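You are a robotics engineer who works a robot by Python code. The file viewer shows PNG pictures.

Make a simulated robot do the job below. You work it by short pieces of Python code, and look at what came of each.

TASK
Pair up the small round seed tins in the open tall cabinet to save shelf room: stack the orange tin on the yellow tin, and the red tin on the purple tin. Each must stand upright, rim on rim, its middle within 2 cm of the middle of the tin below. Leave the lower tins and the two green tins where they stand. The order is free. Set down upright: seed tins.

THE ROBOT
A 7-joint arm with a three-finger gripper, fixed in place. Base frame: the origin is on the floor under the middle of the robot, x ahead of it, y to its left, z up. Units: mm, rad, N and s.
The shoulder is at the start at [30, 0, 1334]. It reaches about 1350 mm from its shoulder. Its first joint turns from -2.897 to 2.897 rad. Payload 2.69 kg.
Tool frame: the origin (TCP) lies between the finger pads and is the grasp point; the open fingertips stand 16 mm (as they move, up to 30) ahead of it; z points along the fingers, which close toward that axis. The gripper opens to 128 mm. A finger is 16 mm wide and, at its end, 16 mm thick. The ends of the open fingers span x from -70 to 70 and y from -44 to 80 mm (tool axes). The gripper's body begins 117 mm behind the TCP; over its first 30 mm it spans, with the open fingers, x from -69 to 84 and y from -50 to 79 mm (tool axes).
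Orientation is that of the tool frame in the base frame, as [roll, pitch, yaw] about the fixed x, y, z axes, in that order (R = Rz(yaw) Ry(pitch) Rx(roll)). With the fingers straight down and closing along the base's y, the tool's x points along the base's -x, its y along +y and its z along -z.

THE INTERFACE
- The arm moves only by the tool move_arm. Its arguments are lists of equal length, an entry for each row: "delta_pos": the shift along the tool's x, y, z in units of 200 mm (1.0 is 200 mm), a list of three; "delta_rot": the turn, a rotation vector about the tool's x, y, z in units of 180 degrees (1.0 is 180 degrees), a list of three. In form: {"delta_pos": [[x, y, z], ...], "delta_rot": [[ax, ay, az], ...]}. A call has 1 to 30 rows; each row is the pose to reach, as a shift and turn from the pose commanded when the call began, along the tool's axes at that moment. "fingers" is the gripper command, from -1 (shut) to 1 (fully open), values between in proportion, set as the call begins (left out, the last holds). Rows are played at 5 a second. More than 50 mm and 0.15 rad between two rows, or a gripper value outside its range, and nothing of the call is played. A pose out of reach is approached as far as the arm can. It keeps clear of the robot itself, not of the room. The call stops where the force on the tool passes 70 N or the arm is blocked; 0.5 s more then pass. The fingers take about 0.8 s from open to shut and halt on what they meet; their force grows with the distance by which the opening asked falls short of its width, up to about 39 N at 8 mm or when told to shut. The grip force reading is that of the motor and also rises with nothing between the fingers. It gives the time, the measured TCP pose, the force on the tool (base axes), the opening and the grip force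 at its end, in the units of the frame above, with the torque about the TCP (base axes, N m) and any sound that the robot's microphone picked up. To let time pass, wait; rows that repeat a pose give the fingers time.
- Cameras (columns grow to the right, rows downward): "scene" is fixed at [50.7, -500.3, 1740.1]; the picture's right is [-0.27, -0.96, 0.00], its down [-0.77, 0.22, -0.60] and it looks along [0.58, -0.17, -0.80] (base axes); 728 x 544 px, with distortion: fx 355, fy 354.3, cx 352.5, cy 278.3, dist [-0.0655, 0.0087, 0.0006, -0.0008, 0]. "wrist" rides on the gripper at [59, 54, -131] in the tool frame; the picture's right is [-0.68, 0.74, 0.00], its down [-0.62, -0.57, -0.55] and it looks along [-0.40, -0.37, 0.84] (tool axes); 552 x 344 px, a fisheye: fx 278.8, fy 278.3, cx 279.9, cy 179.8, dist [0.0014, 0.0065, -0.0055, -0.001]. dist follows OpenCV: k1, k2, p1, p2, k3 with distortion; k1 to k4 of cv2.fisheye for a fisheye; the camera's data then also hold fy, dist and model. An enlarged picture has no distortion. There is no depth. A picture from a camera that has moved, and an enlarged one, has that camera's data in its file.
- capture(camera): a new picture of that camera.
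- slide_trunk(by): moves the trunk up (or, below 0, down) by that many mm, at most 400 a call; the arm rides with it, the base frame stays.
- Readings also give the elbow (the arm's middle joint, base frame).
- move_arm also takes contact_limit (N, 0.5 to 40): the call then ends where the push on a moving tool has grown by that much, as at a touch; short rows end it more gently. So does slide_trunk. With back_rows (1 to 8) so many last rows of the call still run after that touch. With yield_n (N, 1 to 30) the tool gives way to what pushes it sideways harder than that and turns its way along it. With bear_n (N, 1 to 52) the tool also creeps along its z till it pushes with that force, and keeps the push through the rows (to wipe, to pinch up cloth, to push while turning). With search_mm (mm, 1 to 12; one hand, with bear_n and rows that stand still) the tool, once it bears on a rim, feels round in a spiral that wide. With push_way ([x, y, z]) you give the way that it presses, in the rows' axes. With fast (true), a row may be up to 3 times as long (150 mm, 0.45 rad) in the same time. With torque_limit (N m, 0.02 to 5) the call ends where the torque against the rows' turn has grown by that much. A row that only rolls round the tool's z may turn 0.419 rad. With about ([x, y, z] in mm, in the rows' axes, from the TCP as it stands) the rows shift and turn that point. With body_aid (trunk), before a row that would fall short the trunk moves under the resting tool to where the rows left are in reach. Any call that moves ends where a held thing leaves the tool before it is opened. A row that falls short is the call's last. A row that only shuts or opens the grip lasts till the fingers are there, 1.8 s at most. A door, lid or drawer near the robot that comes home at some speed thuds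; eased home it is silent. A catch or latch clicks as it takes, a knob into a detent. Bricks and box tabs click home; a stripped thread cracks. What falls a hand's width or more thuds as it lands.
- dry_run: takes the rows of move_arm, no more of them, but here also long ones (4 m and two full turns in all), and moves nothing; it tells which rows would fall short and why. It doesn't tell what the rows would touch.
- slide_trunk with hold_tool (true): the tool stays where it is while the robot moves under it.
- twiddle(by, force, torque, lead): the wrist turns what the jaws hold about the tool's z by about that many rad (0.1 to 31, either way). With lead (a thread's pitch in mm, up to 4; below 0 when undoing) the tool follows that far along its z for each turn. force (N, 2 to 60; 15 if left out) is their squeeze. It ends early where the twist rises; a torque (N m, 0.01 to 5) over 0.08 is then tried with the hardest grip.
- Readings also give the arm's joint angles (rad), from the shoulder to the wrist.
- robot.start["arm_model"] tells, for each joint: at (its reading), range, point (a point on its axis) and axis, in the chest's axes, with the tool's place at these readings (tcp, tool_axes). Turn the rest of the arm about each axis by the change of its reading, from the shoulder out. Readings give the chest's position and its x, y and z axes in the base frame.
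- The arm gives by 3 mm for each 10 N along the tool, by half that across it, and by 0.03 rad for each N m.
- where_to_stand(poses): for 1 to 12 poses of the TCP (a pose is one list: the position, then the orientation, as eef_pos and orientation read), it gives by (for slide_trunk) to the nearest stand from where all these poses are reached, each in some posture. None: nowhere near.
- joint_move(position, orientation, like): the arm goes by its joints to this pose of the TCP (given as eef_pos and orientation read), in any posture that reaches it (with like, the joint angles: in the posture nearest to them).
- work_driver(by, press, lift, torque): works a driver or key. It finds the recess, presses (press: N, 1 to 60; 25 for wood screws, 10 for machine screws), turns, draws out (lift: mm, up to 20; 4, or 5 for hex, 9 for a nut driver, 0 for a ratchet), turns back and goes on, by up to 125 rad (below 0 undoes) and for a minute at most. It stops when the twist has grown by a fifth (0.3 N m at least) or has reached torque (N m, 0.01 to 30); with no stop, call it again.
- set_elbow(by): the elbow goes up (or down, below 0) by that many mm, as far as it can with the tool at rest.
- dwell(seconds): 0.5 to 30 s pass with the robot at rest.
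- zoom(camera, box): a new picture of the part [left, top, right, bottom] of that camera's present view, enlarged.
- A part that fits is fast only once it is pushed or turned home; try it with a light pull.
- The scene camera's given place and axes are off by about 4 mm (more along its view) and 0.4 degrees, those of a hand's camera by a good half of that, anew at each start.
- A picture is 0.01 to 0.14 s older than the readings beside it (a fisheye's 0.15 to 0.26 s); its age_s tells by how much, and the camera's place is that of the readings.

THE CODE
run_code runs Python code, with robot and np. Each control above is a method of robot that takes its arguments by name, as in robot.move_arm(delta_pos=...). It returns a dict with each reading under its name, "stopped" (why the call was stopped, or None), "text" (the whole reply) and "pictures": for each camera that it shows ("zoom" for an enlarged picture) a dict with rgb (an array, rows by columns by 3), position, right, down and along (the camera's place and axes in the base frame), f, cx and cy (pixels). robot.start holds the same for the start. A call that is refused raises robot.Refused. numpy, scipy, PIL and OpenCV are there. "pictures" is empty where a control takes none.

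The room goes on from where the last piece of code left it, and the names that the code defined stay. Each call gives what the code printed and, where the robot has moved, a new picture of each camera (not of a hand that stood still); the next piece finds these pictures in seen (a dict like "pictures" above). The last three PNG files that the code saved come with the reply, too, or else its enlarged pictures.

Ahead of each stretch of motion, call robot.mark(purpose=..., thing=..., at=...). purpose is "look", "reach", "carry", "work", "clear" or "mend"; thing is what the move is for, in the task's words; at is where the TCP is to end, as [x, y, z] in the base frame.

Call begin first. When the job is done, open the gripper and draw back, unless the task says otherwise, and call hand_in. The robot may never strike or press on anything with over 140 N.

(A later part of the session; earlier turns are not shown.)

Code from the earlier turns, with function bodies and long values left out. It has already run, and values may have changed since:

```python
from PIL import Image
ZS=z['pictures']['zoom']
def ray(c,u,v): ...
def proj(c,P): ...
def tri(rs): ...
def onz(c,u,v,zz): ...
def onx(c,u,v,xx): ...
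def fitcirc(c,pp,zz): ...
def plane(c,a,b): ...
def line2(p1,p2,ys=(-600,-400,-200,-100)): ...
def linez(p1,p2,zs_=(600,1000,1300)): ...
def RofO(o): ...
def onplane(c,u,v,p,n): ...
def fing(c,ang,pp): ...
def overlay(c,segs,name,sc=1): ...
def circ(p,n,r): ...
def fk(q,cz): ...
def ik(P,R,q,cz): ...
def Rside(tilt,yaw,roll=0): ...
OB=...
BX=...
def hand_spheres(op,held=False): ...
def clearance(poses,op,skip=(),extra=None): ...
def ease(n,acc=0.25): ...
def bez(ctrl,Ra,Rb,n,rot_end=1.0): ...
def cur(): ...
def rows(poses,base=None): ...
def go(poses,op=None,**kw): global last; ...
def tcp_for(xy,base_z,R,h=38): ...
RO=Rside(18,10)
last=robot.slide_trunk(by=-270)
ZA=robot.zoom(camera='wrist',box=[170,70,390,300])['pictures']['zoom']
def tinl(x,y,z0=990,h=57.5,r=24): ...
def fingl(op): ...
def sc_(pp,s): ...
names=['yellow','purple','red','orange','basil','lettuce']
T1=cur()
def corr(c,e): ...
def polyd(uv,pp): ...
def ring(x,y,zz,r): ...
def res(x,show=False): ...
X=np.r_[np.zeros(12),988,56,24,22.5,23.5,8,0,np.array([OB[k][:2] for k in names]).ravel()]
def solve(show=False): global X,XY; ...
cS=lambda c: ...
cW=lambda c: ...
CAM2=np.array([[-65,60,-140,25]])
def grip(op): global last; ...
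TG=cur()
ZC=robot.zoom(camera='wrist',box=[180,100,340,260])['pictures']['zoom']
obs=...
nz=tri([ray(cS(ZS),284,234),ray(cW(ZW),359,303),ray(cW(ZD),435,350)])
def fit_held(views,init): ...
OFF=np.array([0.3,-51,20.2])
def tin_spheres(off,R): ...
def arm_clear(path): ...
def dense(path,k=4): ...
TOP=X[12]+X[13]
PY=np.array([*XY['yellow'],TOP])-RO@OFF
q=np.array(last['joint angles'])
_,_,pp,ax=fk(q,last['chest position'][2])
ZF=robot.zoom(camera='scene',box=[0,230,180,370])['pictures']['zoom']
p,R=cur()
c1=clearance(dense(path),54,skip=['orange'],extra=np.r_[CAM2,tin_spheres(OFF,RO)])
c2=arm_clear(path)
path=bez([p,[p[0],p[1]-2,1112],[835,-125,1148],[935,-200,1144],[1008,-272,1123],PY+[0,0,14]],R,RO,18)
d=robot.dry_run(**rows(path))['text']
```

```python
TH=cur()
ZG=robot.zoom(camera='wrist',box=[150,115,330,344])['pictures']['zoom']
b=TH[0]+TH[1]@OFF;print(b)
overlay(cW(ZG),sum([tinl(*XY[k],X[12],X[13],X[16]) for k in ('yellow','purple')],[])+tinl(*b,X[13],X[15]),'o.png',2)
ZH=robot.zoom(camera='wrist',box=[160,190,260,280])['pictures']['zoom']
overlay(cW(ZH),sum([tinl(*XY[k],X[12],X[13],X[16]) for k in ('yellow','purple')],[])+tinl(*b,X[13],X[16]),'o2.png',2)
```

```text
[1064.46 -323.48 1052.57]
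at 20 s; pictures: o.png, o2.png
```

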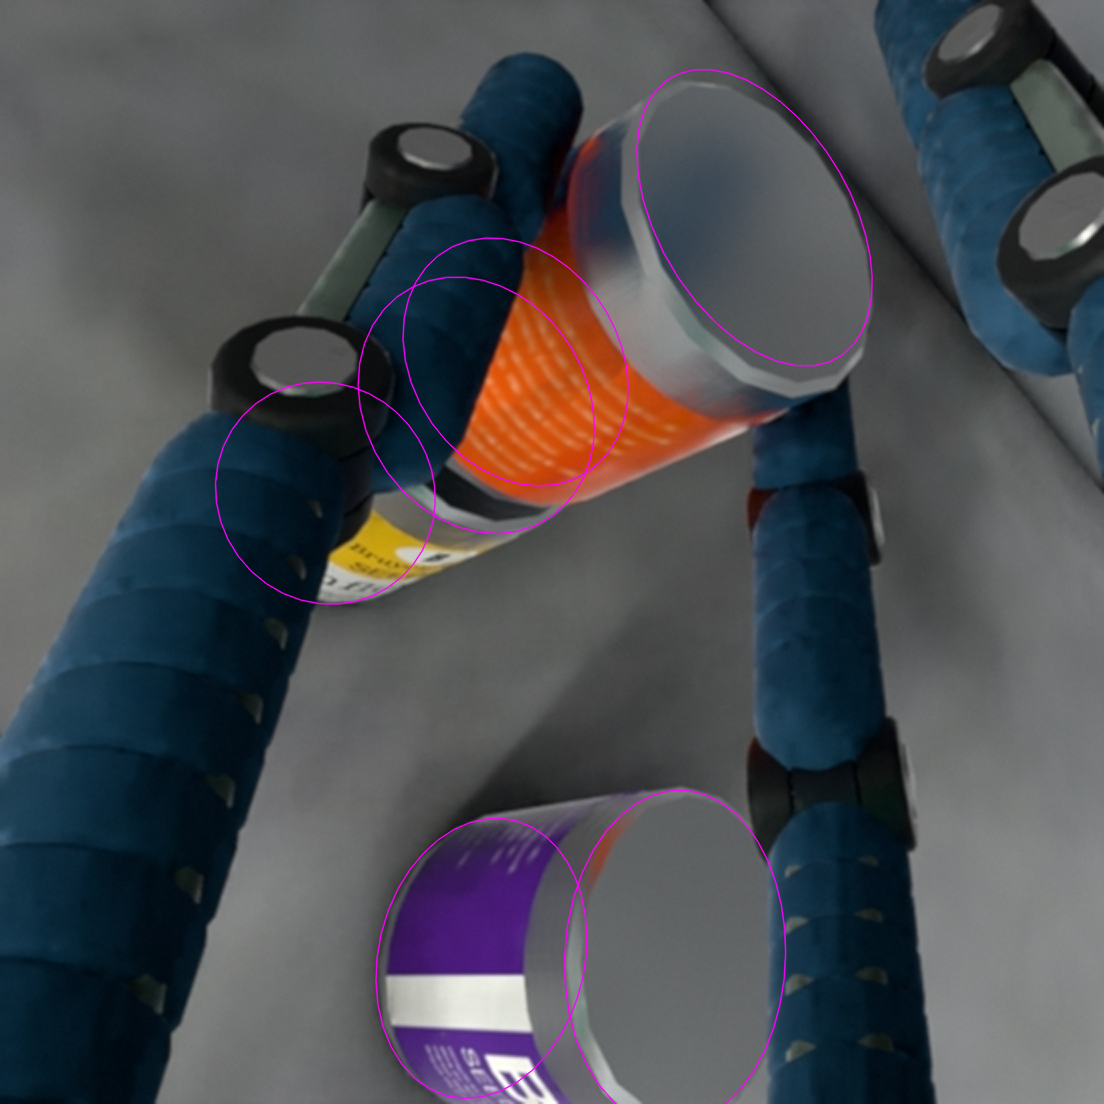

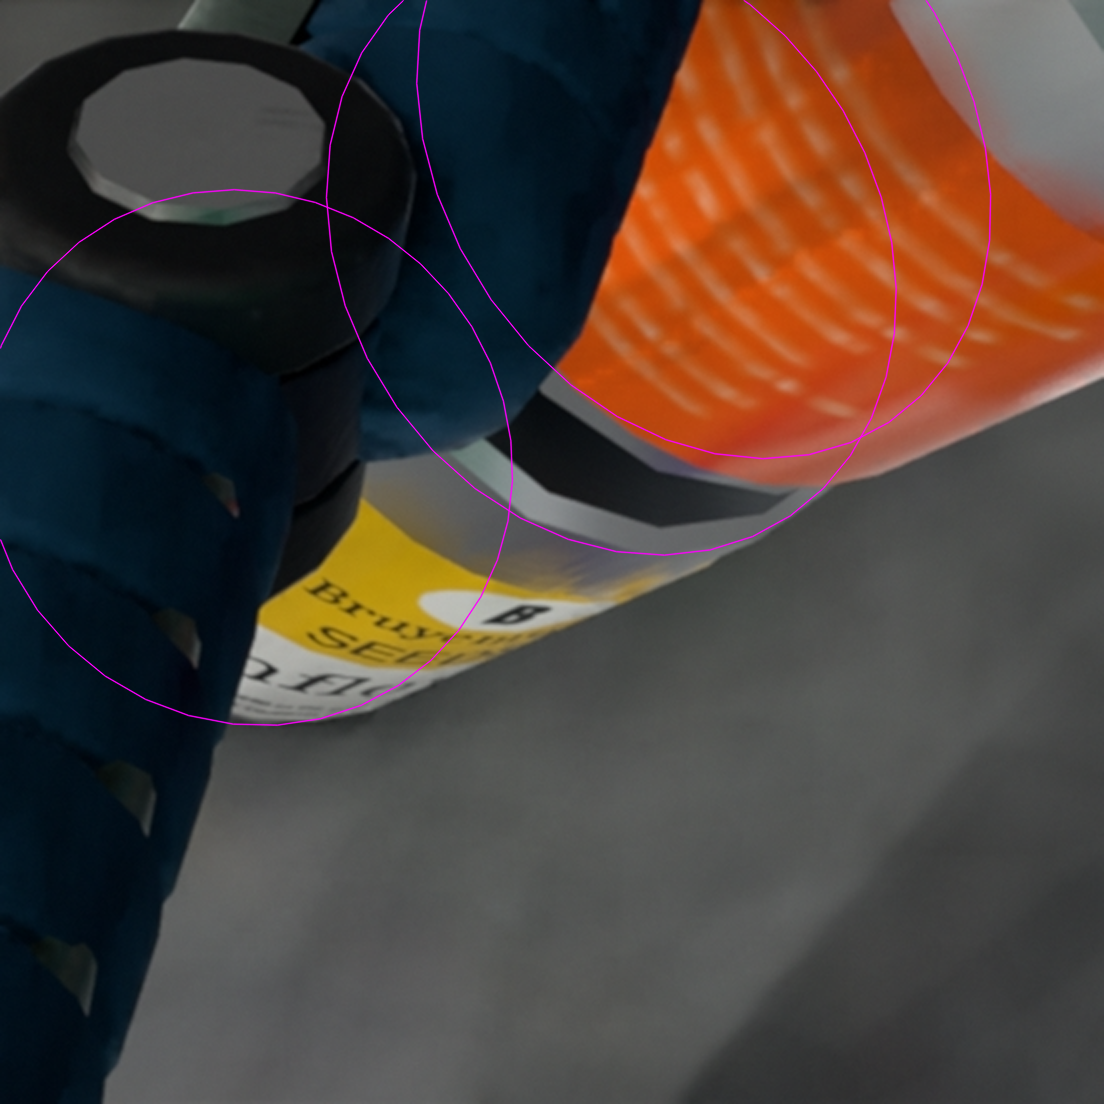

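```python
for c,T in ((ZA,T1),(ZC,TG),(ZG,TH),(ZH,TH)):print(T[1].T@(c['position']-T[0]),1000*T[1].T@c['along'])
obs+=[(ZH,1,'top','yellow',sc_([(485,440),(548,492),(662,526),(765,510),(795,490)],2),2),
(ZH,1,'bot','yellow',sc_([(240,723),(290,724),(370,712)],2),2),(ZH,1,'side','yellow',sc_([(420,692),(600,615),(700,568)],2),2),
(ZG,1,'top','purple',sc_([(683,788),(640,812),(600,872),(583,940),(585,1015),(615,1083),(725,803),(760,848)],2),1.5),
(ZG,1,'bot','purple',sc_([(470,822),(425,858),(392,915),(379,980),(392,1045),(425,1088)],2),1.5),(ZG,1,'side','purple',sc_([(520,811),(620,795)],2),1.5)]
solve()
hv=[(cW(ZG),'top',sc_([(682,82),(722,87),(770,110),(812,150),(845,197),(866,252),(873,305),(838,372),(797,381),(748,365),(697,323),(657,263),(637,198),(638,140)],2),1.5),
(cW(ZH),'bot',sc_([(540,390),(600,430),(660,469),(770,487)],2),2),(cW(ZH),'side',sc_([(900,467),(1090,387)],2),1.5),(cW(ZG),'side',sc_([(585,140)],2),1.5)]
H=fit_held(hv,b);print('in tool',TH[1].T@(H[:3]-TH[0]),'to go',np.r_[XY['yellow'],X[12]+X[13]]-H[:3])
```

```text
[  58.92   52.18 -130.81] [-403.75 -371.4   836.1 ]
[  59.89   55.81 -131.03] [-404.43 -371.93  835.49]
[  58.4    53.88 -132.38] [-403.9  -371.28  836.07]
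[  58.4    53.88 -132.38] [-403.9  -371.28  836.07]
scene [ 1.61  2.19 -4.83  0.08  0.44 -0.02] wrist [ 4.11 -0.18 -0.62  0.01 -0.53  0.44]
z0,h,r,rt,rb,fr,fo [980.78  58.75  24.41  22.31  24.28   7.51  -0.14] [0.92 0.49 0.16 0.14 0.28 0.2  0.55]
yellow [1063.24 -326.75] [0.89 0.55]
purple [1013.54 -410.27] [0.87 0.62]
red [ 862.3  -430.87] [0.97 0.73]
orange [ 817.06 -103.04] [0.91 0.51]
basil [ 794.97 -260.62] [0.94 0.74]
lettuce [ 787.83 -601.  ] [1.59 1.72]
base [1064.09 -325.97 1051.63] tilt deg [-0.67 -0.81] res [ 2.2  0.1 -0.4 -0.8 -0.4 -0.3  0.4  0.2  0.  -0.  -0.  -0.  -0.3  0.   1.  -1.1 -0.1 -2.1  0.1  1.4  0.2]
in tool [ -2.09 -52.13  19.71] to go [ -0.84  -0.78 -12.1 ]
at 20 s; pictures: none, as the robot has not moved
```

```python
p,R=cur()
robot.mark(purpose="carry",thing="orange tin",at=(p+[-.8,-.8,-12.1]).tolist())
go([(p+[-.8*min(1,d/7),-.8*min(1,d/7),-d],R) for d in (3.5,7,9,10.5,11.5,12.5,13.3)],contact_limit=2.5)
ZI=robot.zoom(camera='wrist',box=[160,190,260,280])['pictures']['zoom']
```

```text
clock: 21.2
eef_pos: [1059.7, -326.5, 1098.6]
orientation: [1.88, -0.006, 1.748]
force: [0.2, 0.2, 0.8]
moment: [0.03, -0.01, 0.02]
gripper_width: 53.6
finger_force: 23.3
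joint angles: [0.454, 0.476, 0.607, 1.011, 1.78, 0.614, -0.469]
elbow: [382.7, -170.5, 1399.9]
joints allow a turn about the tool's z of: [3.491, -2.967]
trunk travel left (down, up): [-13.0, 337.0]
chest position: [0.6, -0.2, 1064.9]
chest axes: [[1.0, -0.0003, -0.0001], [0.0003, 1.0, 0.0], [0.0001, 0.0, 1.0]]
stopped in row 4: the force on the tool changed by as much as was asked; the commanded pose now lies on the row's line, as far along as the tool got
at 21 s; pictures: scene, wrist, 032_zoom.png
```

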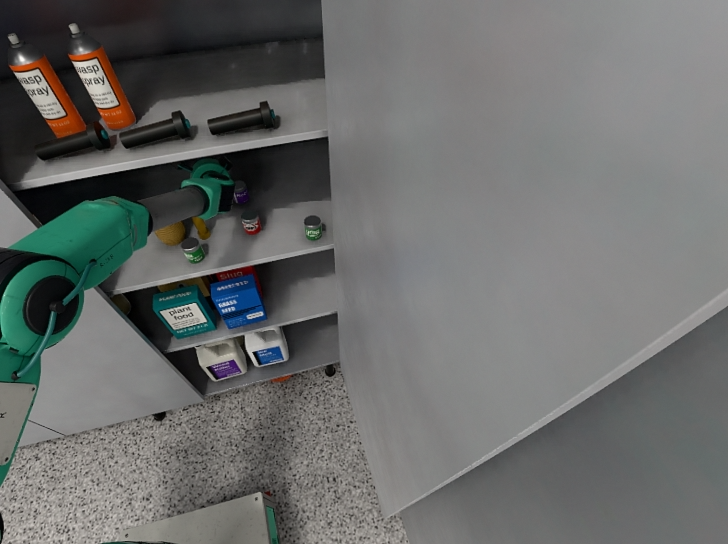

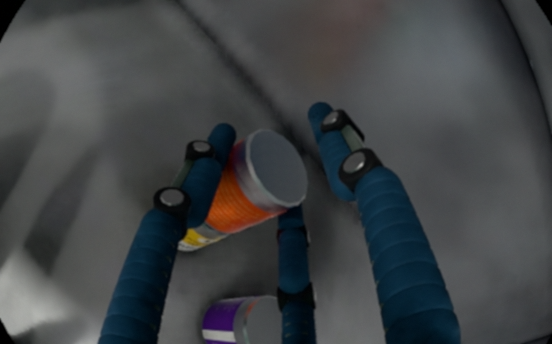

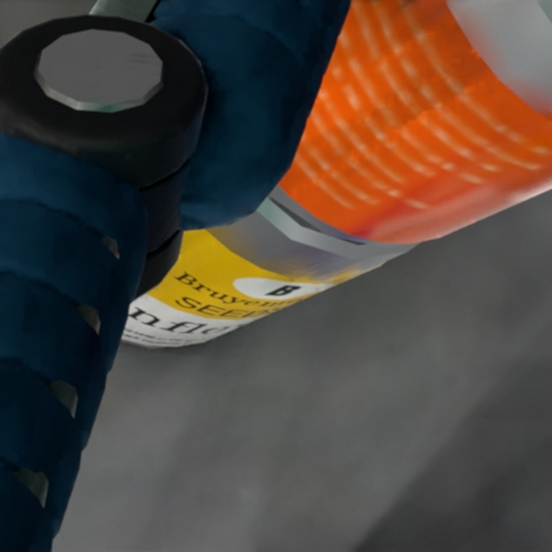

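```python
for k in names:OB[k]=(*XY[k],24.4,X[12]+X[13])
OB['orange']=(*XY['yellow'],24.4,X[12]+2*X[13])
GR=tcp_for(XY['red'],X[12],RO,39);print(GR)
p,R=cur()
path=bez([p,p-70*RO[:,2]+[0,0,4],[900,-405,1132],GR+[-8,-1.5,85],GR+[-8,-1.5,50]],R,RO,14)
c1=clearance(dense([(p,R)]+path),90,extra=CAM2);c2=arm_clear(path);print(np.array([a for a,_ in path]).round(),c1,c2)
print(robot.dry_run(**rows(path))['text'])
assert min(c1.values())>=10 and c2[0]['upper']>15
robot.mark(purpose="clear",thing="orange tin",at=(p-70*RO[:,2]).tolist())
grip(90)
ZI=robot.zoom(camera='wrist',box=[150,110,330,280])['pictures']['zoom']
```

```text
[ 860.43 -431.2  1039.85]
[[1056. -327. 1100.]
 [1047. -329. 1104.]
 [1030. -333. 1109.]
 [1008. -341. 1116.]
 [ 986. -350. 1121.]
 [ 965. -362. 1125.]
 [ 943. -374. 1127.]
 [ 923. -388. 1128.]
 [ 902. -402. 1128.]
 [ 881. -415. 1126.]
 [ 862. -427. 1118.]
 [ 854. -432. 1104.]
 [ 853. -433. 1093.]
 [ 852. -433. 1090.]] {'yellow': 25, 'purple': 33, 'red': 19, 'lettuce': 85, 'basil': 101, 'orange': 11, 'nozzle': 30, 'twine': 73, 'shelf': 67, 'upper': 53, 'ldoor': 297, 'right': 96} ({'shelf': 141, 'upper': 30, 'ldoor': 237, 'right': 97}, array([ 0.71,  0.21,  0.75,  1.28,  1.75,  0.84, -0.62]))
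every row is in reach
clock: 21.9
eef_pos: [1059.8, -326.1, 1097.7]
orientation: [1.88, -0.006, 1.748]
force: [-0.4, -0.1, 1.3]
mean force: [-0.1, 0.46, 0.6]
moment: [0.0, -0.04, 0.02]
gripper_width: 89.8
finger_force: 0.1
joint angles: [0.454, 0.476, 0.607, 1.011, 1.782, 0.614, -0.469]
elbow: [380.0, -171.5, 1402.3]
joints allow a turn about the tool's z of: [3.491, -2.967]
trunk travel left (down, up): [-13.0, 337.0]
chest position: [0.6, -0.2, 1064.9]
chest axes: [[1.0, -0.0003, -0.0001], [0.0003, 1.0, 0.0], [0.0001, 0.0, 1.0]]
at 22 s; pictures: scene, wrist, 036_zoom.png
```

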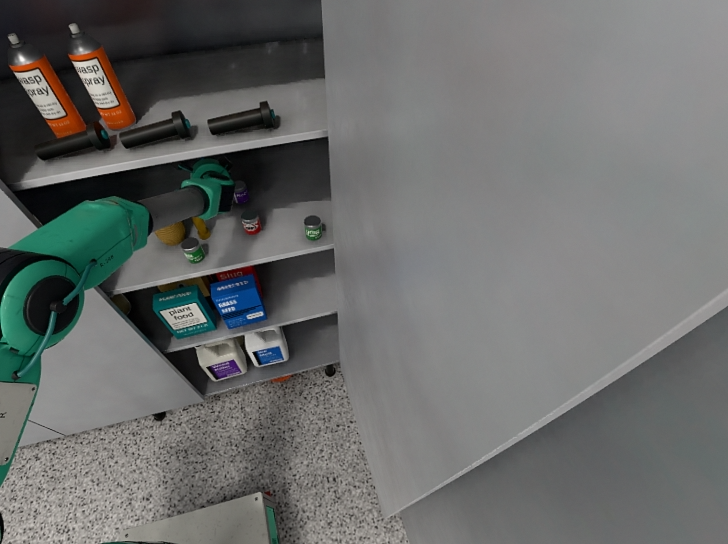

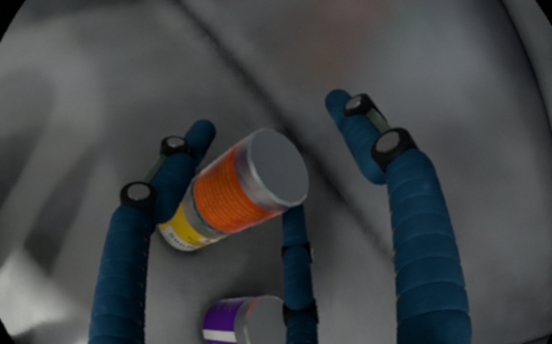

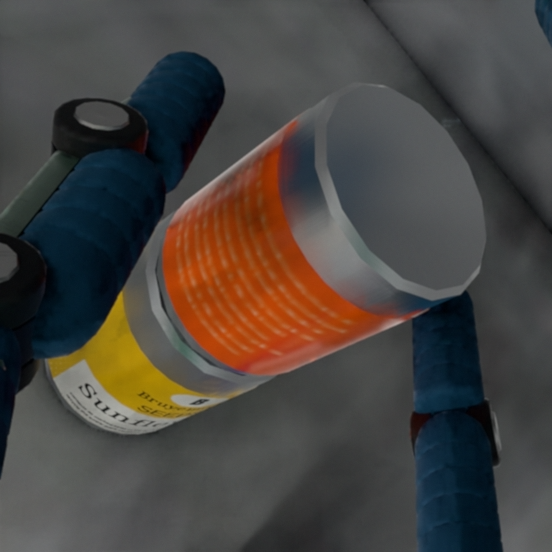

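```python
p,R=cur()
path=bez([p,p-50*RO[:,2]+[0,0,2],p-100*RO[:,2],[900,-410,1132],GR+[-8,-1.5,85],GR+[-8,-1.5,50]],R,RO,14)
robot.mark(purpose="reach",thing="red tin",at=GR.tolist())
go(path)
TJ=cur()
ZJ=robot.zoom(camera='wrist',box=[140,90,360,300])['pictures']['zoom']
overlay(cW(ZJ),sum([tinl(*XY[k],X[12],X[13],X[15]) for k in ('yellow','purple','red')],[])+fingl(90),'o.png',2)
```

```text
clock: 25.1
eef_pos: [852.7, -431.2, 1091.0]
orientation: [1.887, 0.0, 1.746]
force: [-0.2, 0.0, 0.0]
moment: [-0.03, 0.0, -0.03]
gripper_width: 89.8
finger_force: 0.0
joint angles: [0.707, 0.204, 0.757, 1.269, 1.738, 0.84, -0.611]
elbow: [264.0, -199.9, 1454.9]
joints allow a turn about the tool's z of: [3.665, -2.793]
trunk travel left (down, up): [-13.0, 337.0]
chest position: [0.7, -0.2, 1064.9]
chest axes: [[1.0, -0.0003, -0.0002], [0.0003, 1.0, 0.0001], [0.0002, -0.0001, 1.0]]
at 25 s; pictures: scene, wrist, o.png
```

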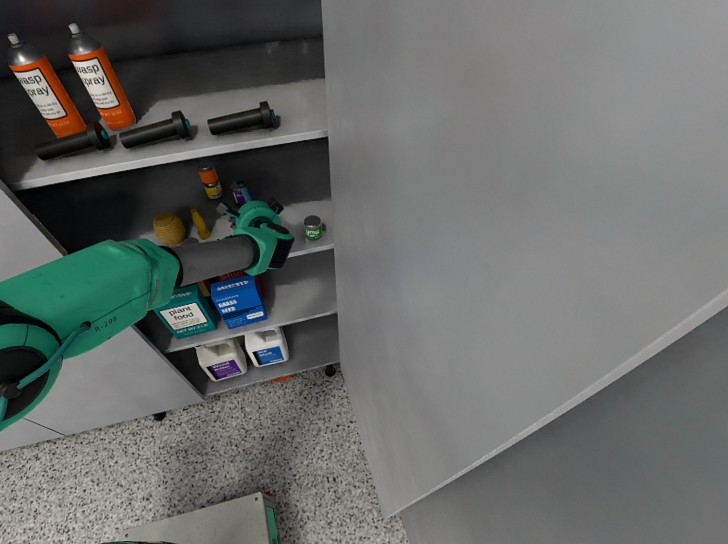

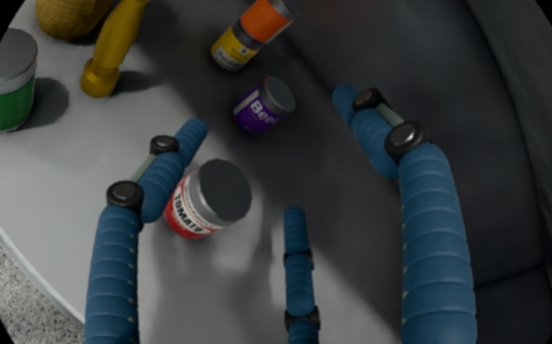

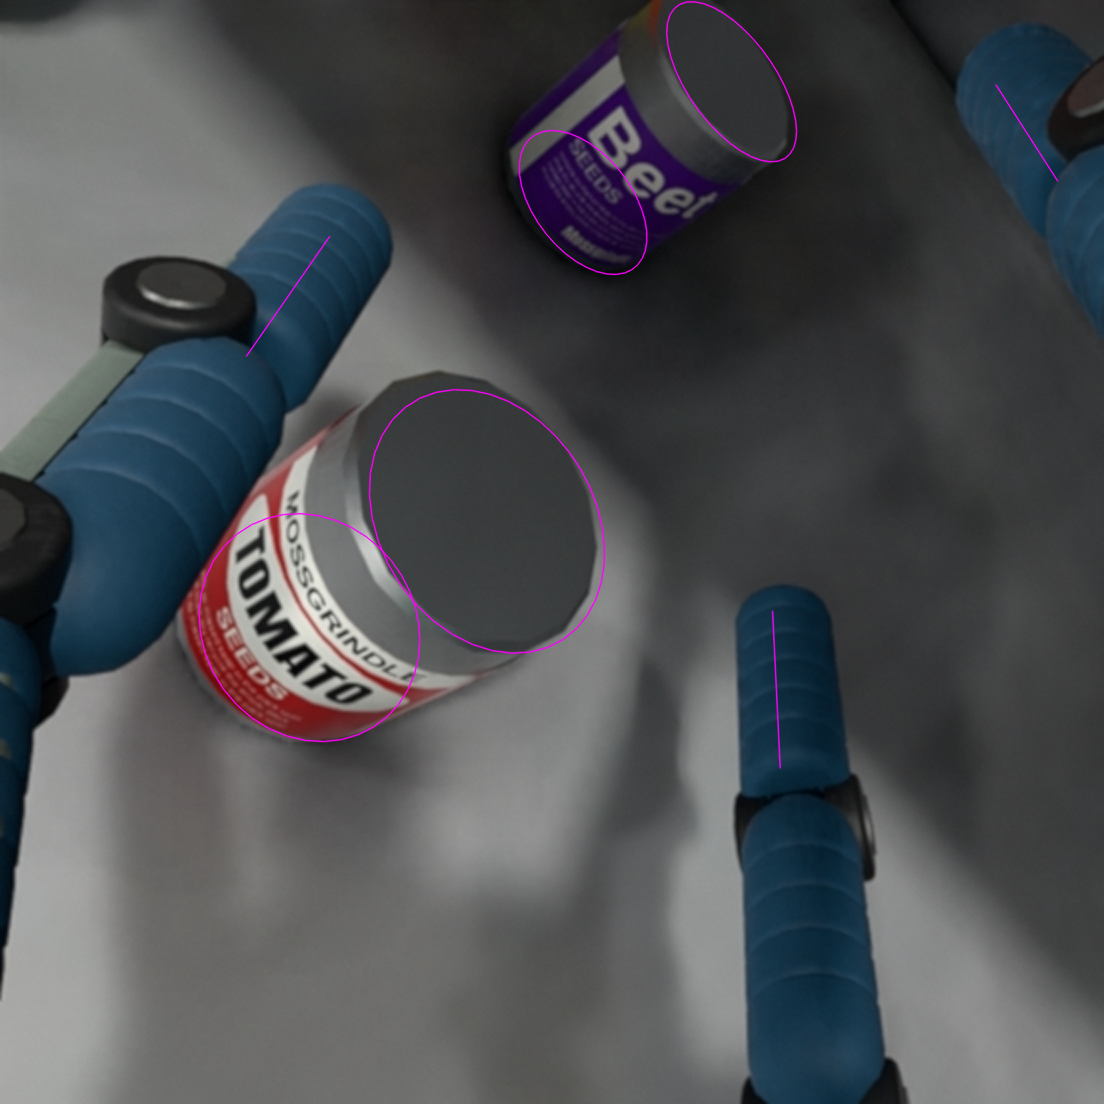

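```python
def cN(c,T):
    d=dict(c);d['position']=T[0]+T[1]@[59,54,-131];return cW(d)
tp=sc_([(440,373),(487,381),(532,408),(567,447),(590,495),(598,545),(588,592),(560,628),(517,647),(468,640),(420,606),(383,555),(362,492),(365,432),(393,388)],2)
q_,e=fitcirc(cN(ZJ,TJ),tp,X[12]+X[13]);print(q_,e,fitcirc(cW(ZJ),tp,X[12]+X[13]))
assert np.linalg.norm(q_[:2]-XY['red'])<6
GR=tcp_for((q_[:2]+XY['red'])/2,X[12],RO,39);print(GR)
p,R=cur()
path=bez([p,GR],R,RO,5);print(clearance(path,90,extra=CAM2))
robot.mark(purpose="reach",thing="red tin",at=GR.tolist())
go(path)
assert not last['stopped'] and np.linalg.norm(last['force'])<4
grip(48)
TK=cur()
ZK=robot.zoom(camera='wrist',box=[180,100,340,260])['pictures']['zoom']
overlay(cN(ZK,TK),tinl(*(TK[0]+TK[1]@[-1,-52,20]),X[13],X[15]),'o.png',2)
```

```text
[ 862.63 -428.17   22.52] 0.7418106206077191 (array([ 862.79, -428.65,   22.76]), np.float64(0.7495962792845354))
[ 860.6  -429.85 1039.85]
{'yellow': 165, 'purple': 94, 'red': 11, 'lettuce': 79, 'basil': 96, 'orange': 159, 'nozzle': 76, 'twine': 135, 'shelf': 17, 'upper': 111, 'ldoor': 349, 'right': 98}
clock: 26.4
eef_pos: [861.4, -432.4, 1041.8]
orientation: [1.889, 0.002, 1.747]
force: [0.6, 0.0, -0.6]
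moment: [-0.02, -0.03, -0.01]
gripper_width: 89.8
finger_force: 0.1
joint angles: [0.7, 0.253, 0.796, 1.239, 1.792, 0.846, -0.686]
elbow: [283.4, -215.0, 1430.9]
joints allow a turn about the tool's z of: [3.84, -2.618]
trunk travel left (down, up): [-13.0, 337.0]
chest position: [0.7, -0.3, 1064.9]
chest axes: [[1.0, -0.0003, -0.0002], [0.0003, 1.0, 0.0002], [0.0002, -0.0002, 1.0]]
clock: 27.5
eef_pos: [861.0, -432.2, 1042.2]
orientation: [1.889, 0.002, 1.747]
force: [0.0, 1.1, 0.2]
mean force: [-0.08, 0.03, -0.08]
moment: [0.0, -0.02, 0.01]
gripper_width: 51.6
finger_force: 15.7
joint angles: [0.7, 0.253, 0.798, 1.239, 1.792, 0.846, -0.686]
elbow: [282.6, -212.9, 1432.0]
joints allow a turn about the tool's z of: [3.84, -2.618]
trunk travel left (down, up): [-13.0, 337.0]
chest position: [0.6, -0.2, 1064.9]
chest axes: [[1.0, -0.0003, -0.0001], [0.0003, 1.0, 0.0], [0.0001, 0.0, 1.0]]
at 28 s; pictures: scene, wrist, o.png
```

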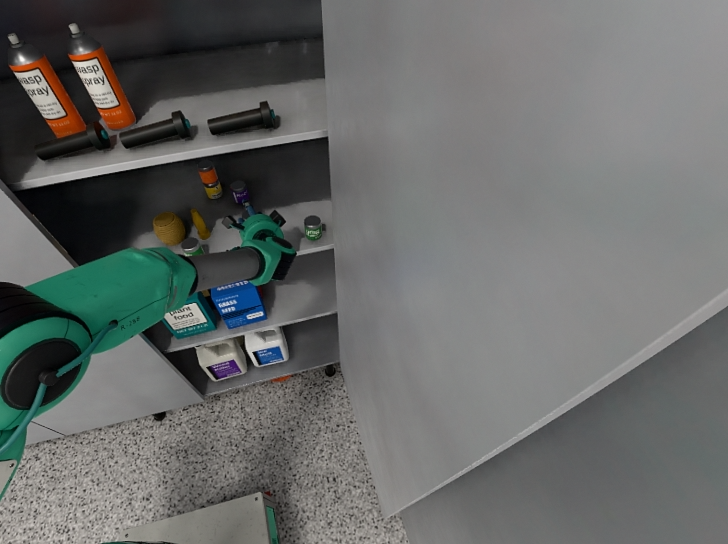

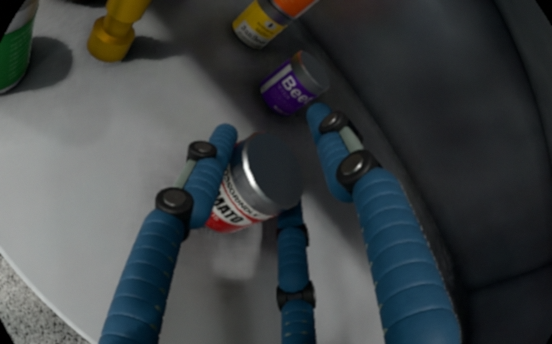

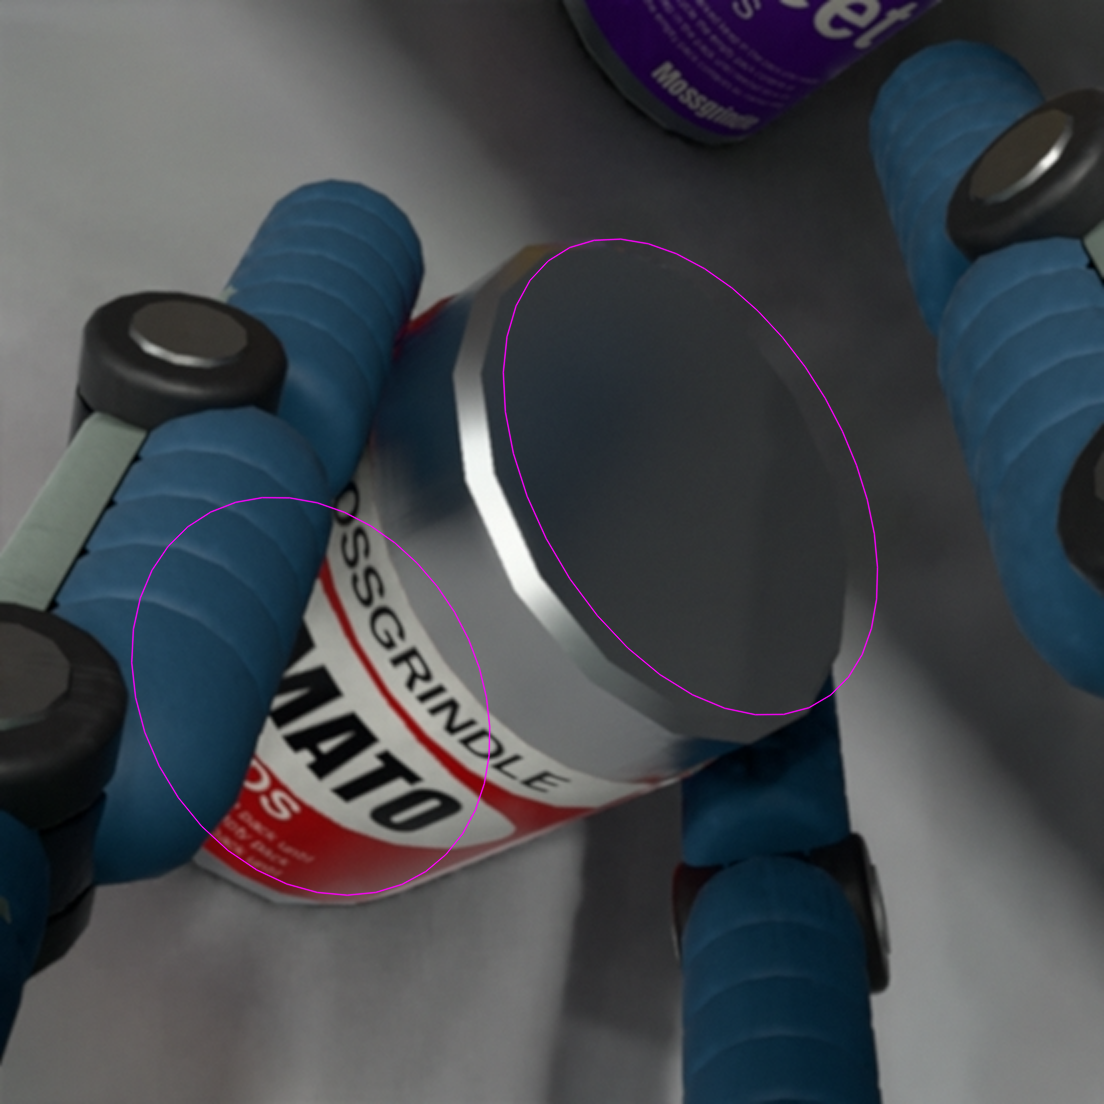

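```python
hvR=[('top',sc_([(505,292),(483,375),(497,475),(541,575),(603,653),(677,703),(752,719),(812,692),(843,620),(838,520),(805,420),(750,335),(690,272),(620,247),(550,250)],2),2),
('bot',sc_([(198,860),(278,902),(355,904)],2),2),('side',sc_([(430,880),(660,788),(420,316)],2),1.5)]
H=fit_held([(cN(ZK,TK),*v) for v in hvR],TK[0]+TK[1]@OFF)
OFFR=TK[1].T@(H[:3]-TK[0]);print(OFFR)
assert np.linalg.norm(OFFR-[0,-54,19])<5
PP=np.array([*XY['purple'],X[12]+X[13]])-RO@OFFR;print(PP)
p,R=cur()
path=bez([p,p+[0,0,50],[905,-425,1122],PP+[-40,-5,32],PP+[0,0,15]],R,RO,12)
c1=clearance(dense(path),52,skip=['red'],extra=np.r_[CAM2,tin_spheres(OFFR,RO)]);c2=arm_clear(path);print(c1,c2)
assert c1['orange']>15 and c1['purple']>10 and c2[0]['upper']>20
robot.mark(purpose="carry",thing="red tin",at=PP.tolist())
go(path)
TL=cur()
ZL=robot.zoom(camera='wrist',box=[160,115,320,275])['pictures']['zoom']
b=TL[0]+TL[1]@OFFR;print(b)
overlay(cN(ZL,TL),tinl(*XY['purple'],X[12],X[13],X[15])+tinl(*b,X[13],X[15]),'o.png',2)
```

```text
base [ 864.21 -431.16  983.68] tilt deg [1.16 0.2 ] res [ 0.3 -0.1 -0.2 -0.   0.1 -0.2  0.2  0.5 -0.6 -1.3 -0.7 -0.2  1.7  0.4  0.8 -0.7 -0.2 -0.2  0.6  0.6 -0.5]
[  0.58 -54.53  21.48]
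[1010.12 -411.45 1098.03]
{'yellow': 51, 'purple': 15, 'lettuce': 81, 'basil': 115, 'orange': 35, 'nozzle': 90, 'twine': 147, 'shelf': 5, 'upper': 52, 'ldoor': 348, 'right': 97} ({'shelf': 141, 'upper': 37, 'ldoor': 303, 'right': 97}, array([ 0.57,  0.46,  0.6 ,  1.02,  1.68,  0.7 , -0.42]))
clock: 30.4
eef_pos: [1008.4, -410.9, 1112.6]
orientation: [1.889, 0.002, 1.747]
force: [0.2, 0.3, 0.3]
moment: [0.03, -0.04, -0.01]
gripper_width: 51.6
finger_force: 15.3
joint angles: [0.567, 0.454, 0.604, 1.019, 1.676, 0.703, -0.415]
elbow: [350.8, -206.9, 1406.1]
joints allow a turn about the tool's z of: [3.491, -2.967]
trunk travel left (down, up): [-13.0, 337.0]
chest position: [0.5, -0.2, 1064.9]
chest axes: [[1.0, -0.0003, 0.0], [0.0003, 1.0, 0.0001], [0.0, -0.0001, 1.0]]
[1011.61 -409.86 1054.08]
at 30 s; pictures: scene, wrist, o.png
```

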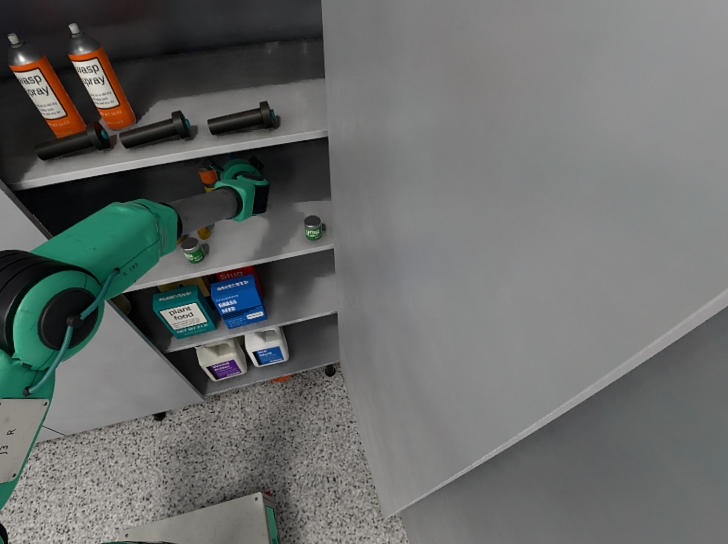

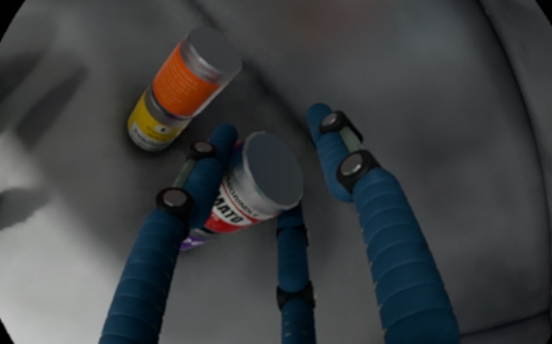

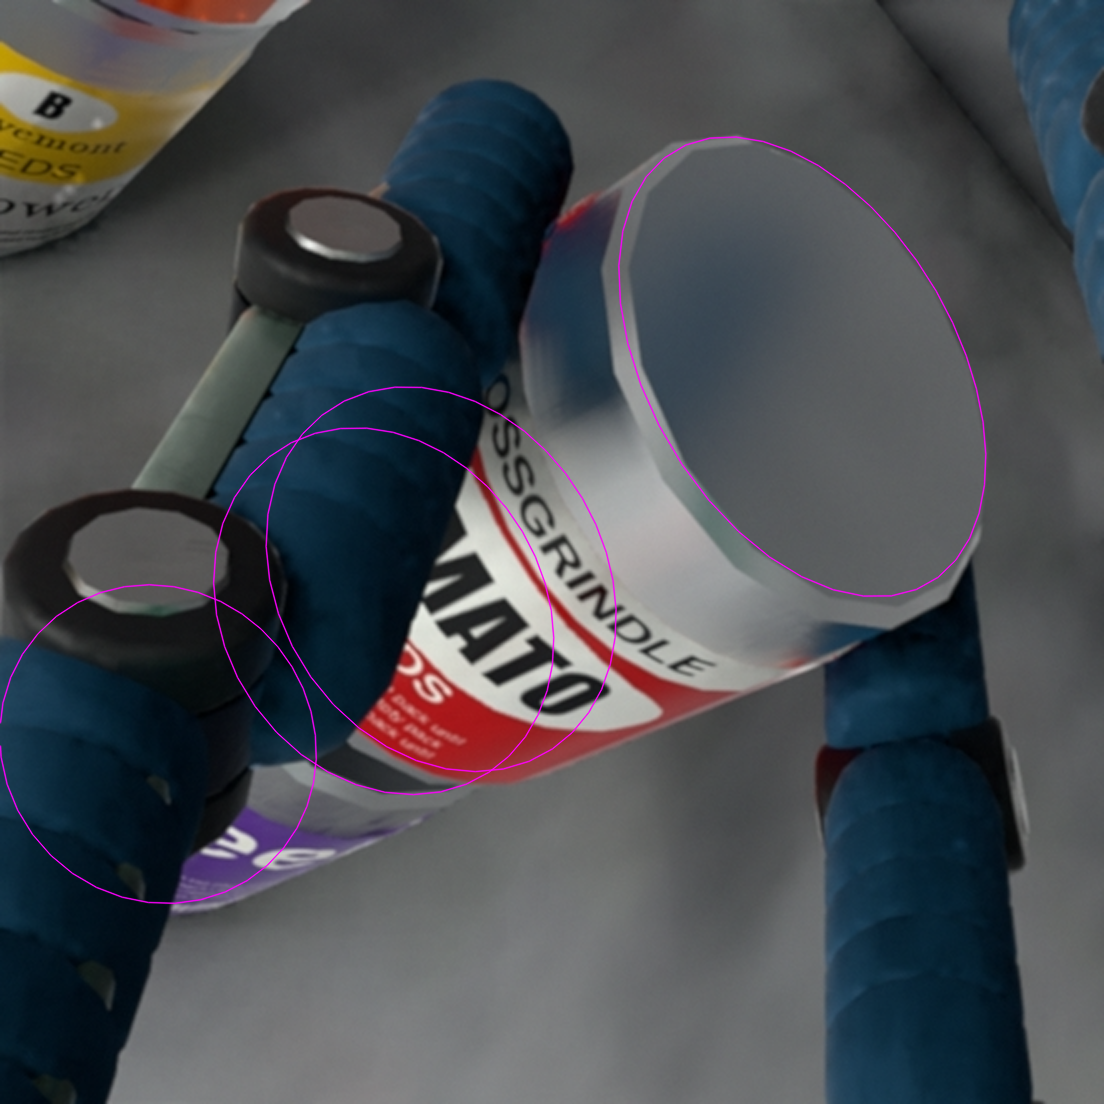

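```python
p,R=cur()
robot.mark(purpose="carry",thing="red tin",at=(p+[.7,0,-13]).tolist())
go([(p+[.7*min(1,d/7),0,-d],R) for d in (4,8,10.5,12,13,14,15,16)],contact_limit=2.5)
ZM=robot.zoom(camera='wrist',box=[160,190,260,280])['pictures']['zoom']
```

```text
clock: 31.9
eef_pos: [1010.5, -411.9, 1101.5]
orientation: [1.881, 0.002, 1.748]
force: [-0.2, 0.4, 1.7]
moment: [-0.03, 0.03, 0.0]
gripper_width: 51.6
finger_force: 15.1
joint angles: [0.567, 0.464, 0.618, 1.009, 1.7, 0.707, -0.447]
elbow: [358.2, -207.1, 1403.1]
joints allow a turn about the tool's z of: [3.491, -2.967]
trunk travel left (down, up): [-13.0, 337.0]
chest position: [0.5, -0.2, 1064.9]
chest axes: [[1.0, -0.0003, 0.0], [0.0003, 1.0, 0.0], [0.0, 0.0, 1.0]]
stopped in row 5: the force on the tool changed by as much as was asked; the commanded pose now lies on the row's line, as far along as the tool got
at 32 s; pictures: scene, wrist, 049_zoom.png
```

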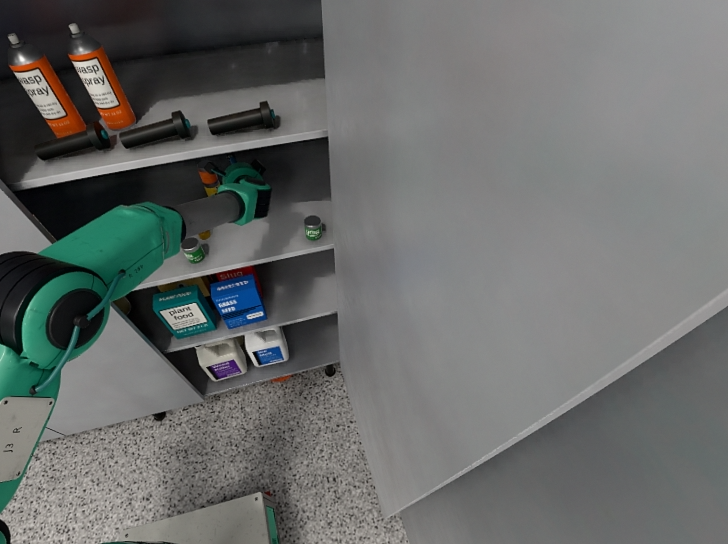

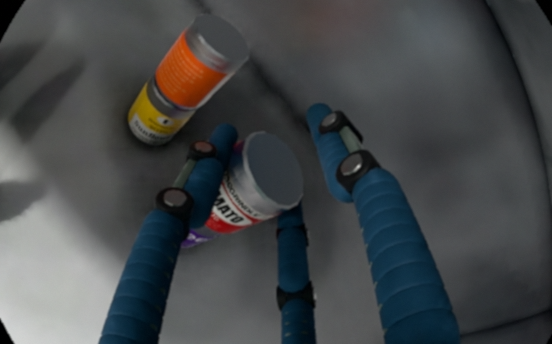

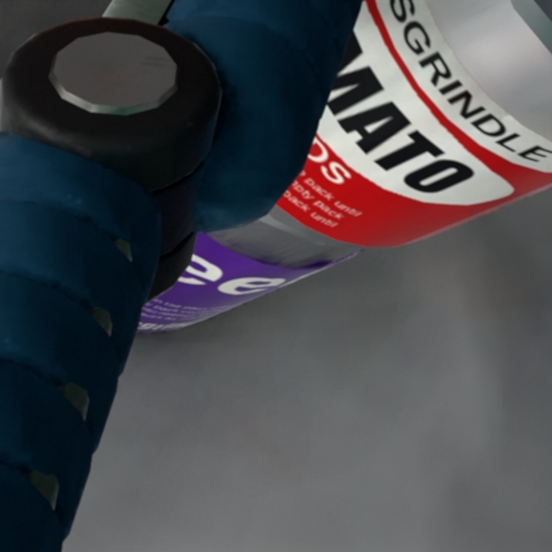

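```python
OB['red']=(*XY['purple'],24.4,X[12]+2*X[13])
p,R=cur();END=np.array([675,-455,1140.])
path=bez([p,p-60*RO[:,2],p-120*RO[:,2],END],R,RO,13)
c1=clearance(dense([(p,R)]+path),90,extra=CAM2);c2=arm_clear(path);print(c1,c2)
assert min(c1.values())>=9 and min(c2[0].values())>20
robot.mark(purpose="clear",thing="red tin",at=END.tolist())
grip(90)
assert last['gripper_width']>86
go(path)
ZN=robot.zoom(camera='scene',box=[180,152,268,218])['pictures']['zoom']
overlay(cS(ZN),sum([tinl(*XY[k],X[12],2*X[13],X[15]) for k in ('yellow','purple')],[]),'o.png',1.5)
ZO=robot.zoom(camera="scene",box=[100,150,350,300])['pictures']['zoom']
Image.fromarray(np.hstack([ZS['rgb'],ZO['rgb']])).save('cmp.png')
```

```text
{'yellow': 39, 'purple': 28, 'red': 11, 'lettuce': 102, 'basil': 118, 'orange': 29, 'nozzle': 77, 'twine': 133, 'shelf': 79, 'upper': 62, 'ldoor': 351, 'right': 74} ({'shelf': 145, 'upper': 49, 'ldoor': 306, 'right': 75}, array([ 0.92, -0.05,  0.8 ,  1.5 ,  1.61,  1.01, -0.62]))
clock: 32.9
eef_pos: [1010.7, -411.2, 1102.2]
orientation: [1.881, 0.002, 1.748]
force: [-0.1, 0.4, 0.1]
mean force: [0.09, 0.12, 0.64]
moment: [0.0, 0.01, -0.02]
gripper_width: 89.8
finger_force: 0.0
joint angles: [0.567, 0.464, 0.62, 1.009, 1.7, 0.707, -0.447]
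elbow: [357.1, -208.3, 1399.6]
joints allow a turn about the tool's z of: [3.491, -2.967]
trunk travel left (down, up): [-13.0, 337.0]
chest position: [0.6, -0.2, 1064.9]
chest axes: [[1.0, -0.0003, -0.0001], [0.0003, 1.0, 0.0001], [0.0001, -0.0001, 1.0]]
clock: 36.0
eef_pos: [675.9, -455.0, 1141.1]
orientation: [1.887, -0.001, 1.745]
force: [0.2, -0.5, -0.4]
moment: [-0.03, 0.0, 0.02]
gripper_width: 89.8
finger_force: 0.0
joint angles: [0.918, -0.058, 0.806, 1.497, 1.609, 1.005, -0.611]
elbow: [153.6, -160.1, 1509.2]
joints allow a turn about the tool's z of: [3.665, -2.618]
trunk travel left (down, up): [-13.0, 337.0]
chest position: [0.7, -0.2, 1064.9]
chest axes: [[1.0, -0.0004, -0.0002], [0.0004, 1.0, 0.0001], [0.0002, -0.0001, 1.0]]
at 36 s; pictures: scene, wrist, o.png, cmp.png
```

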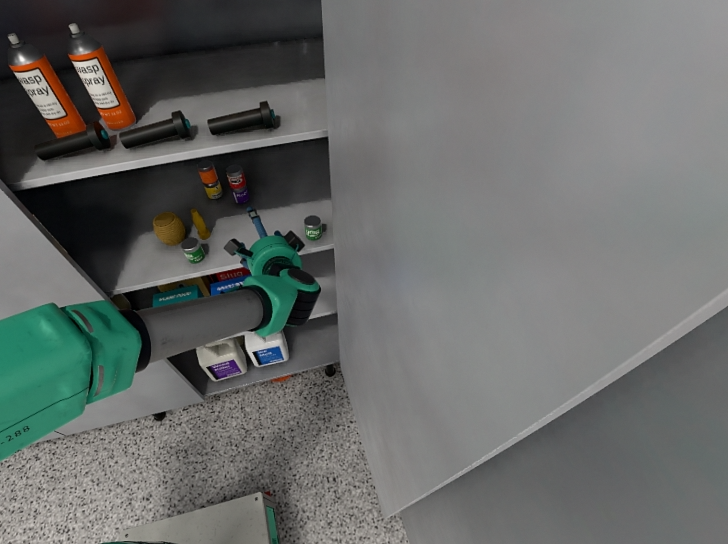

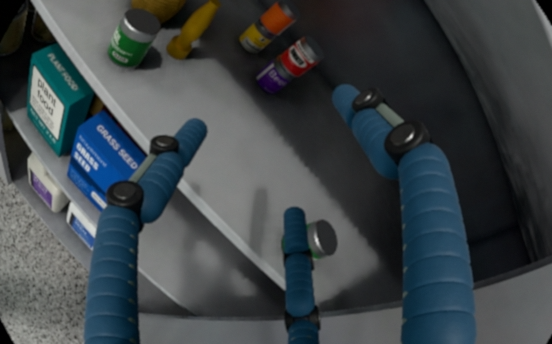

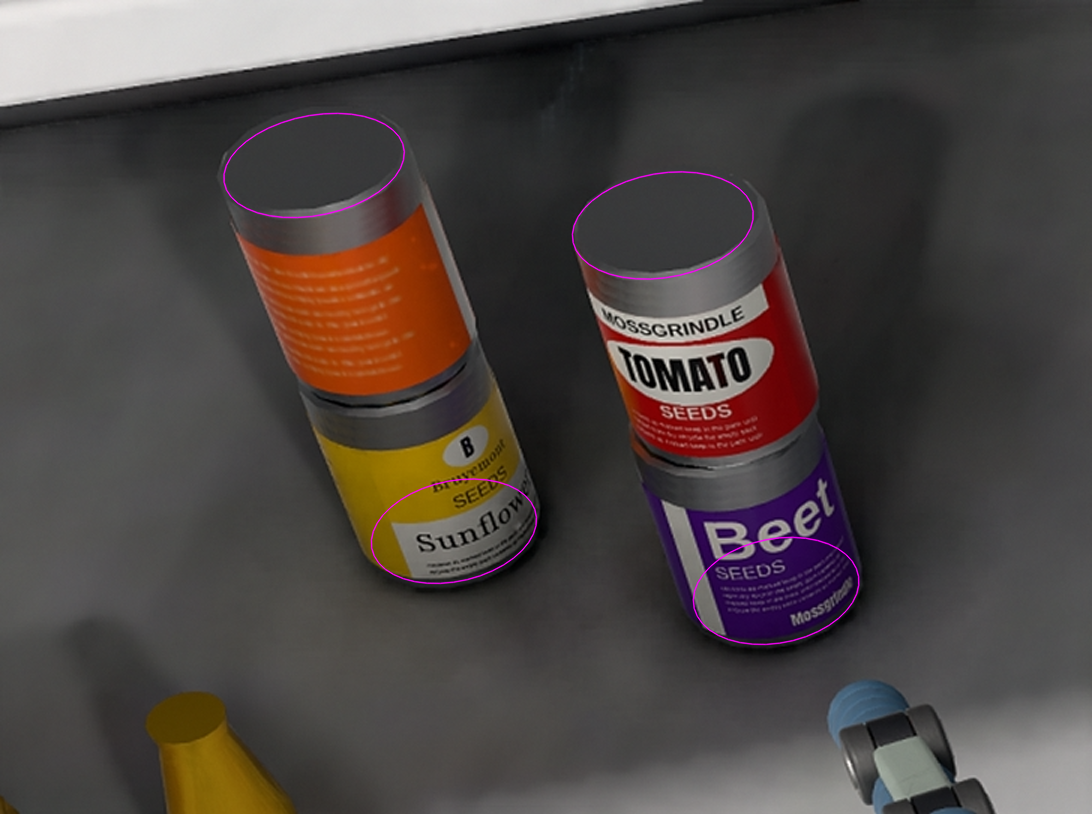

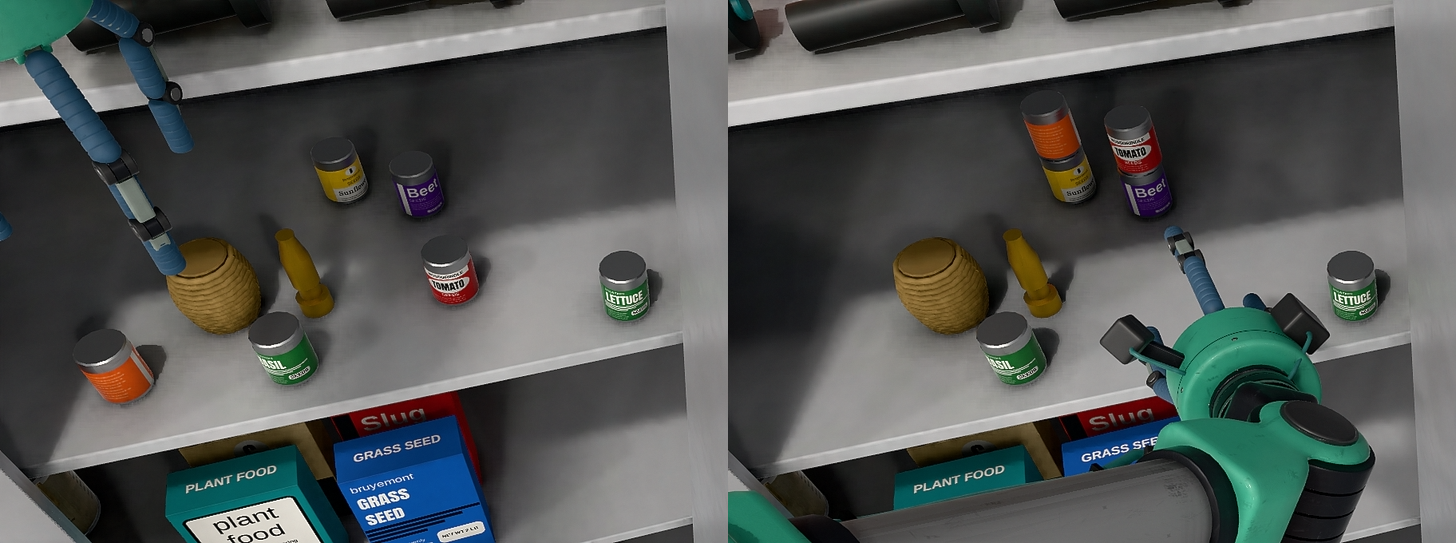

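Request:
hand_in()

```text
Handed in.
```

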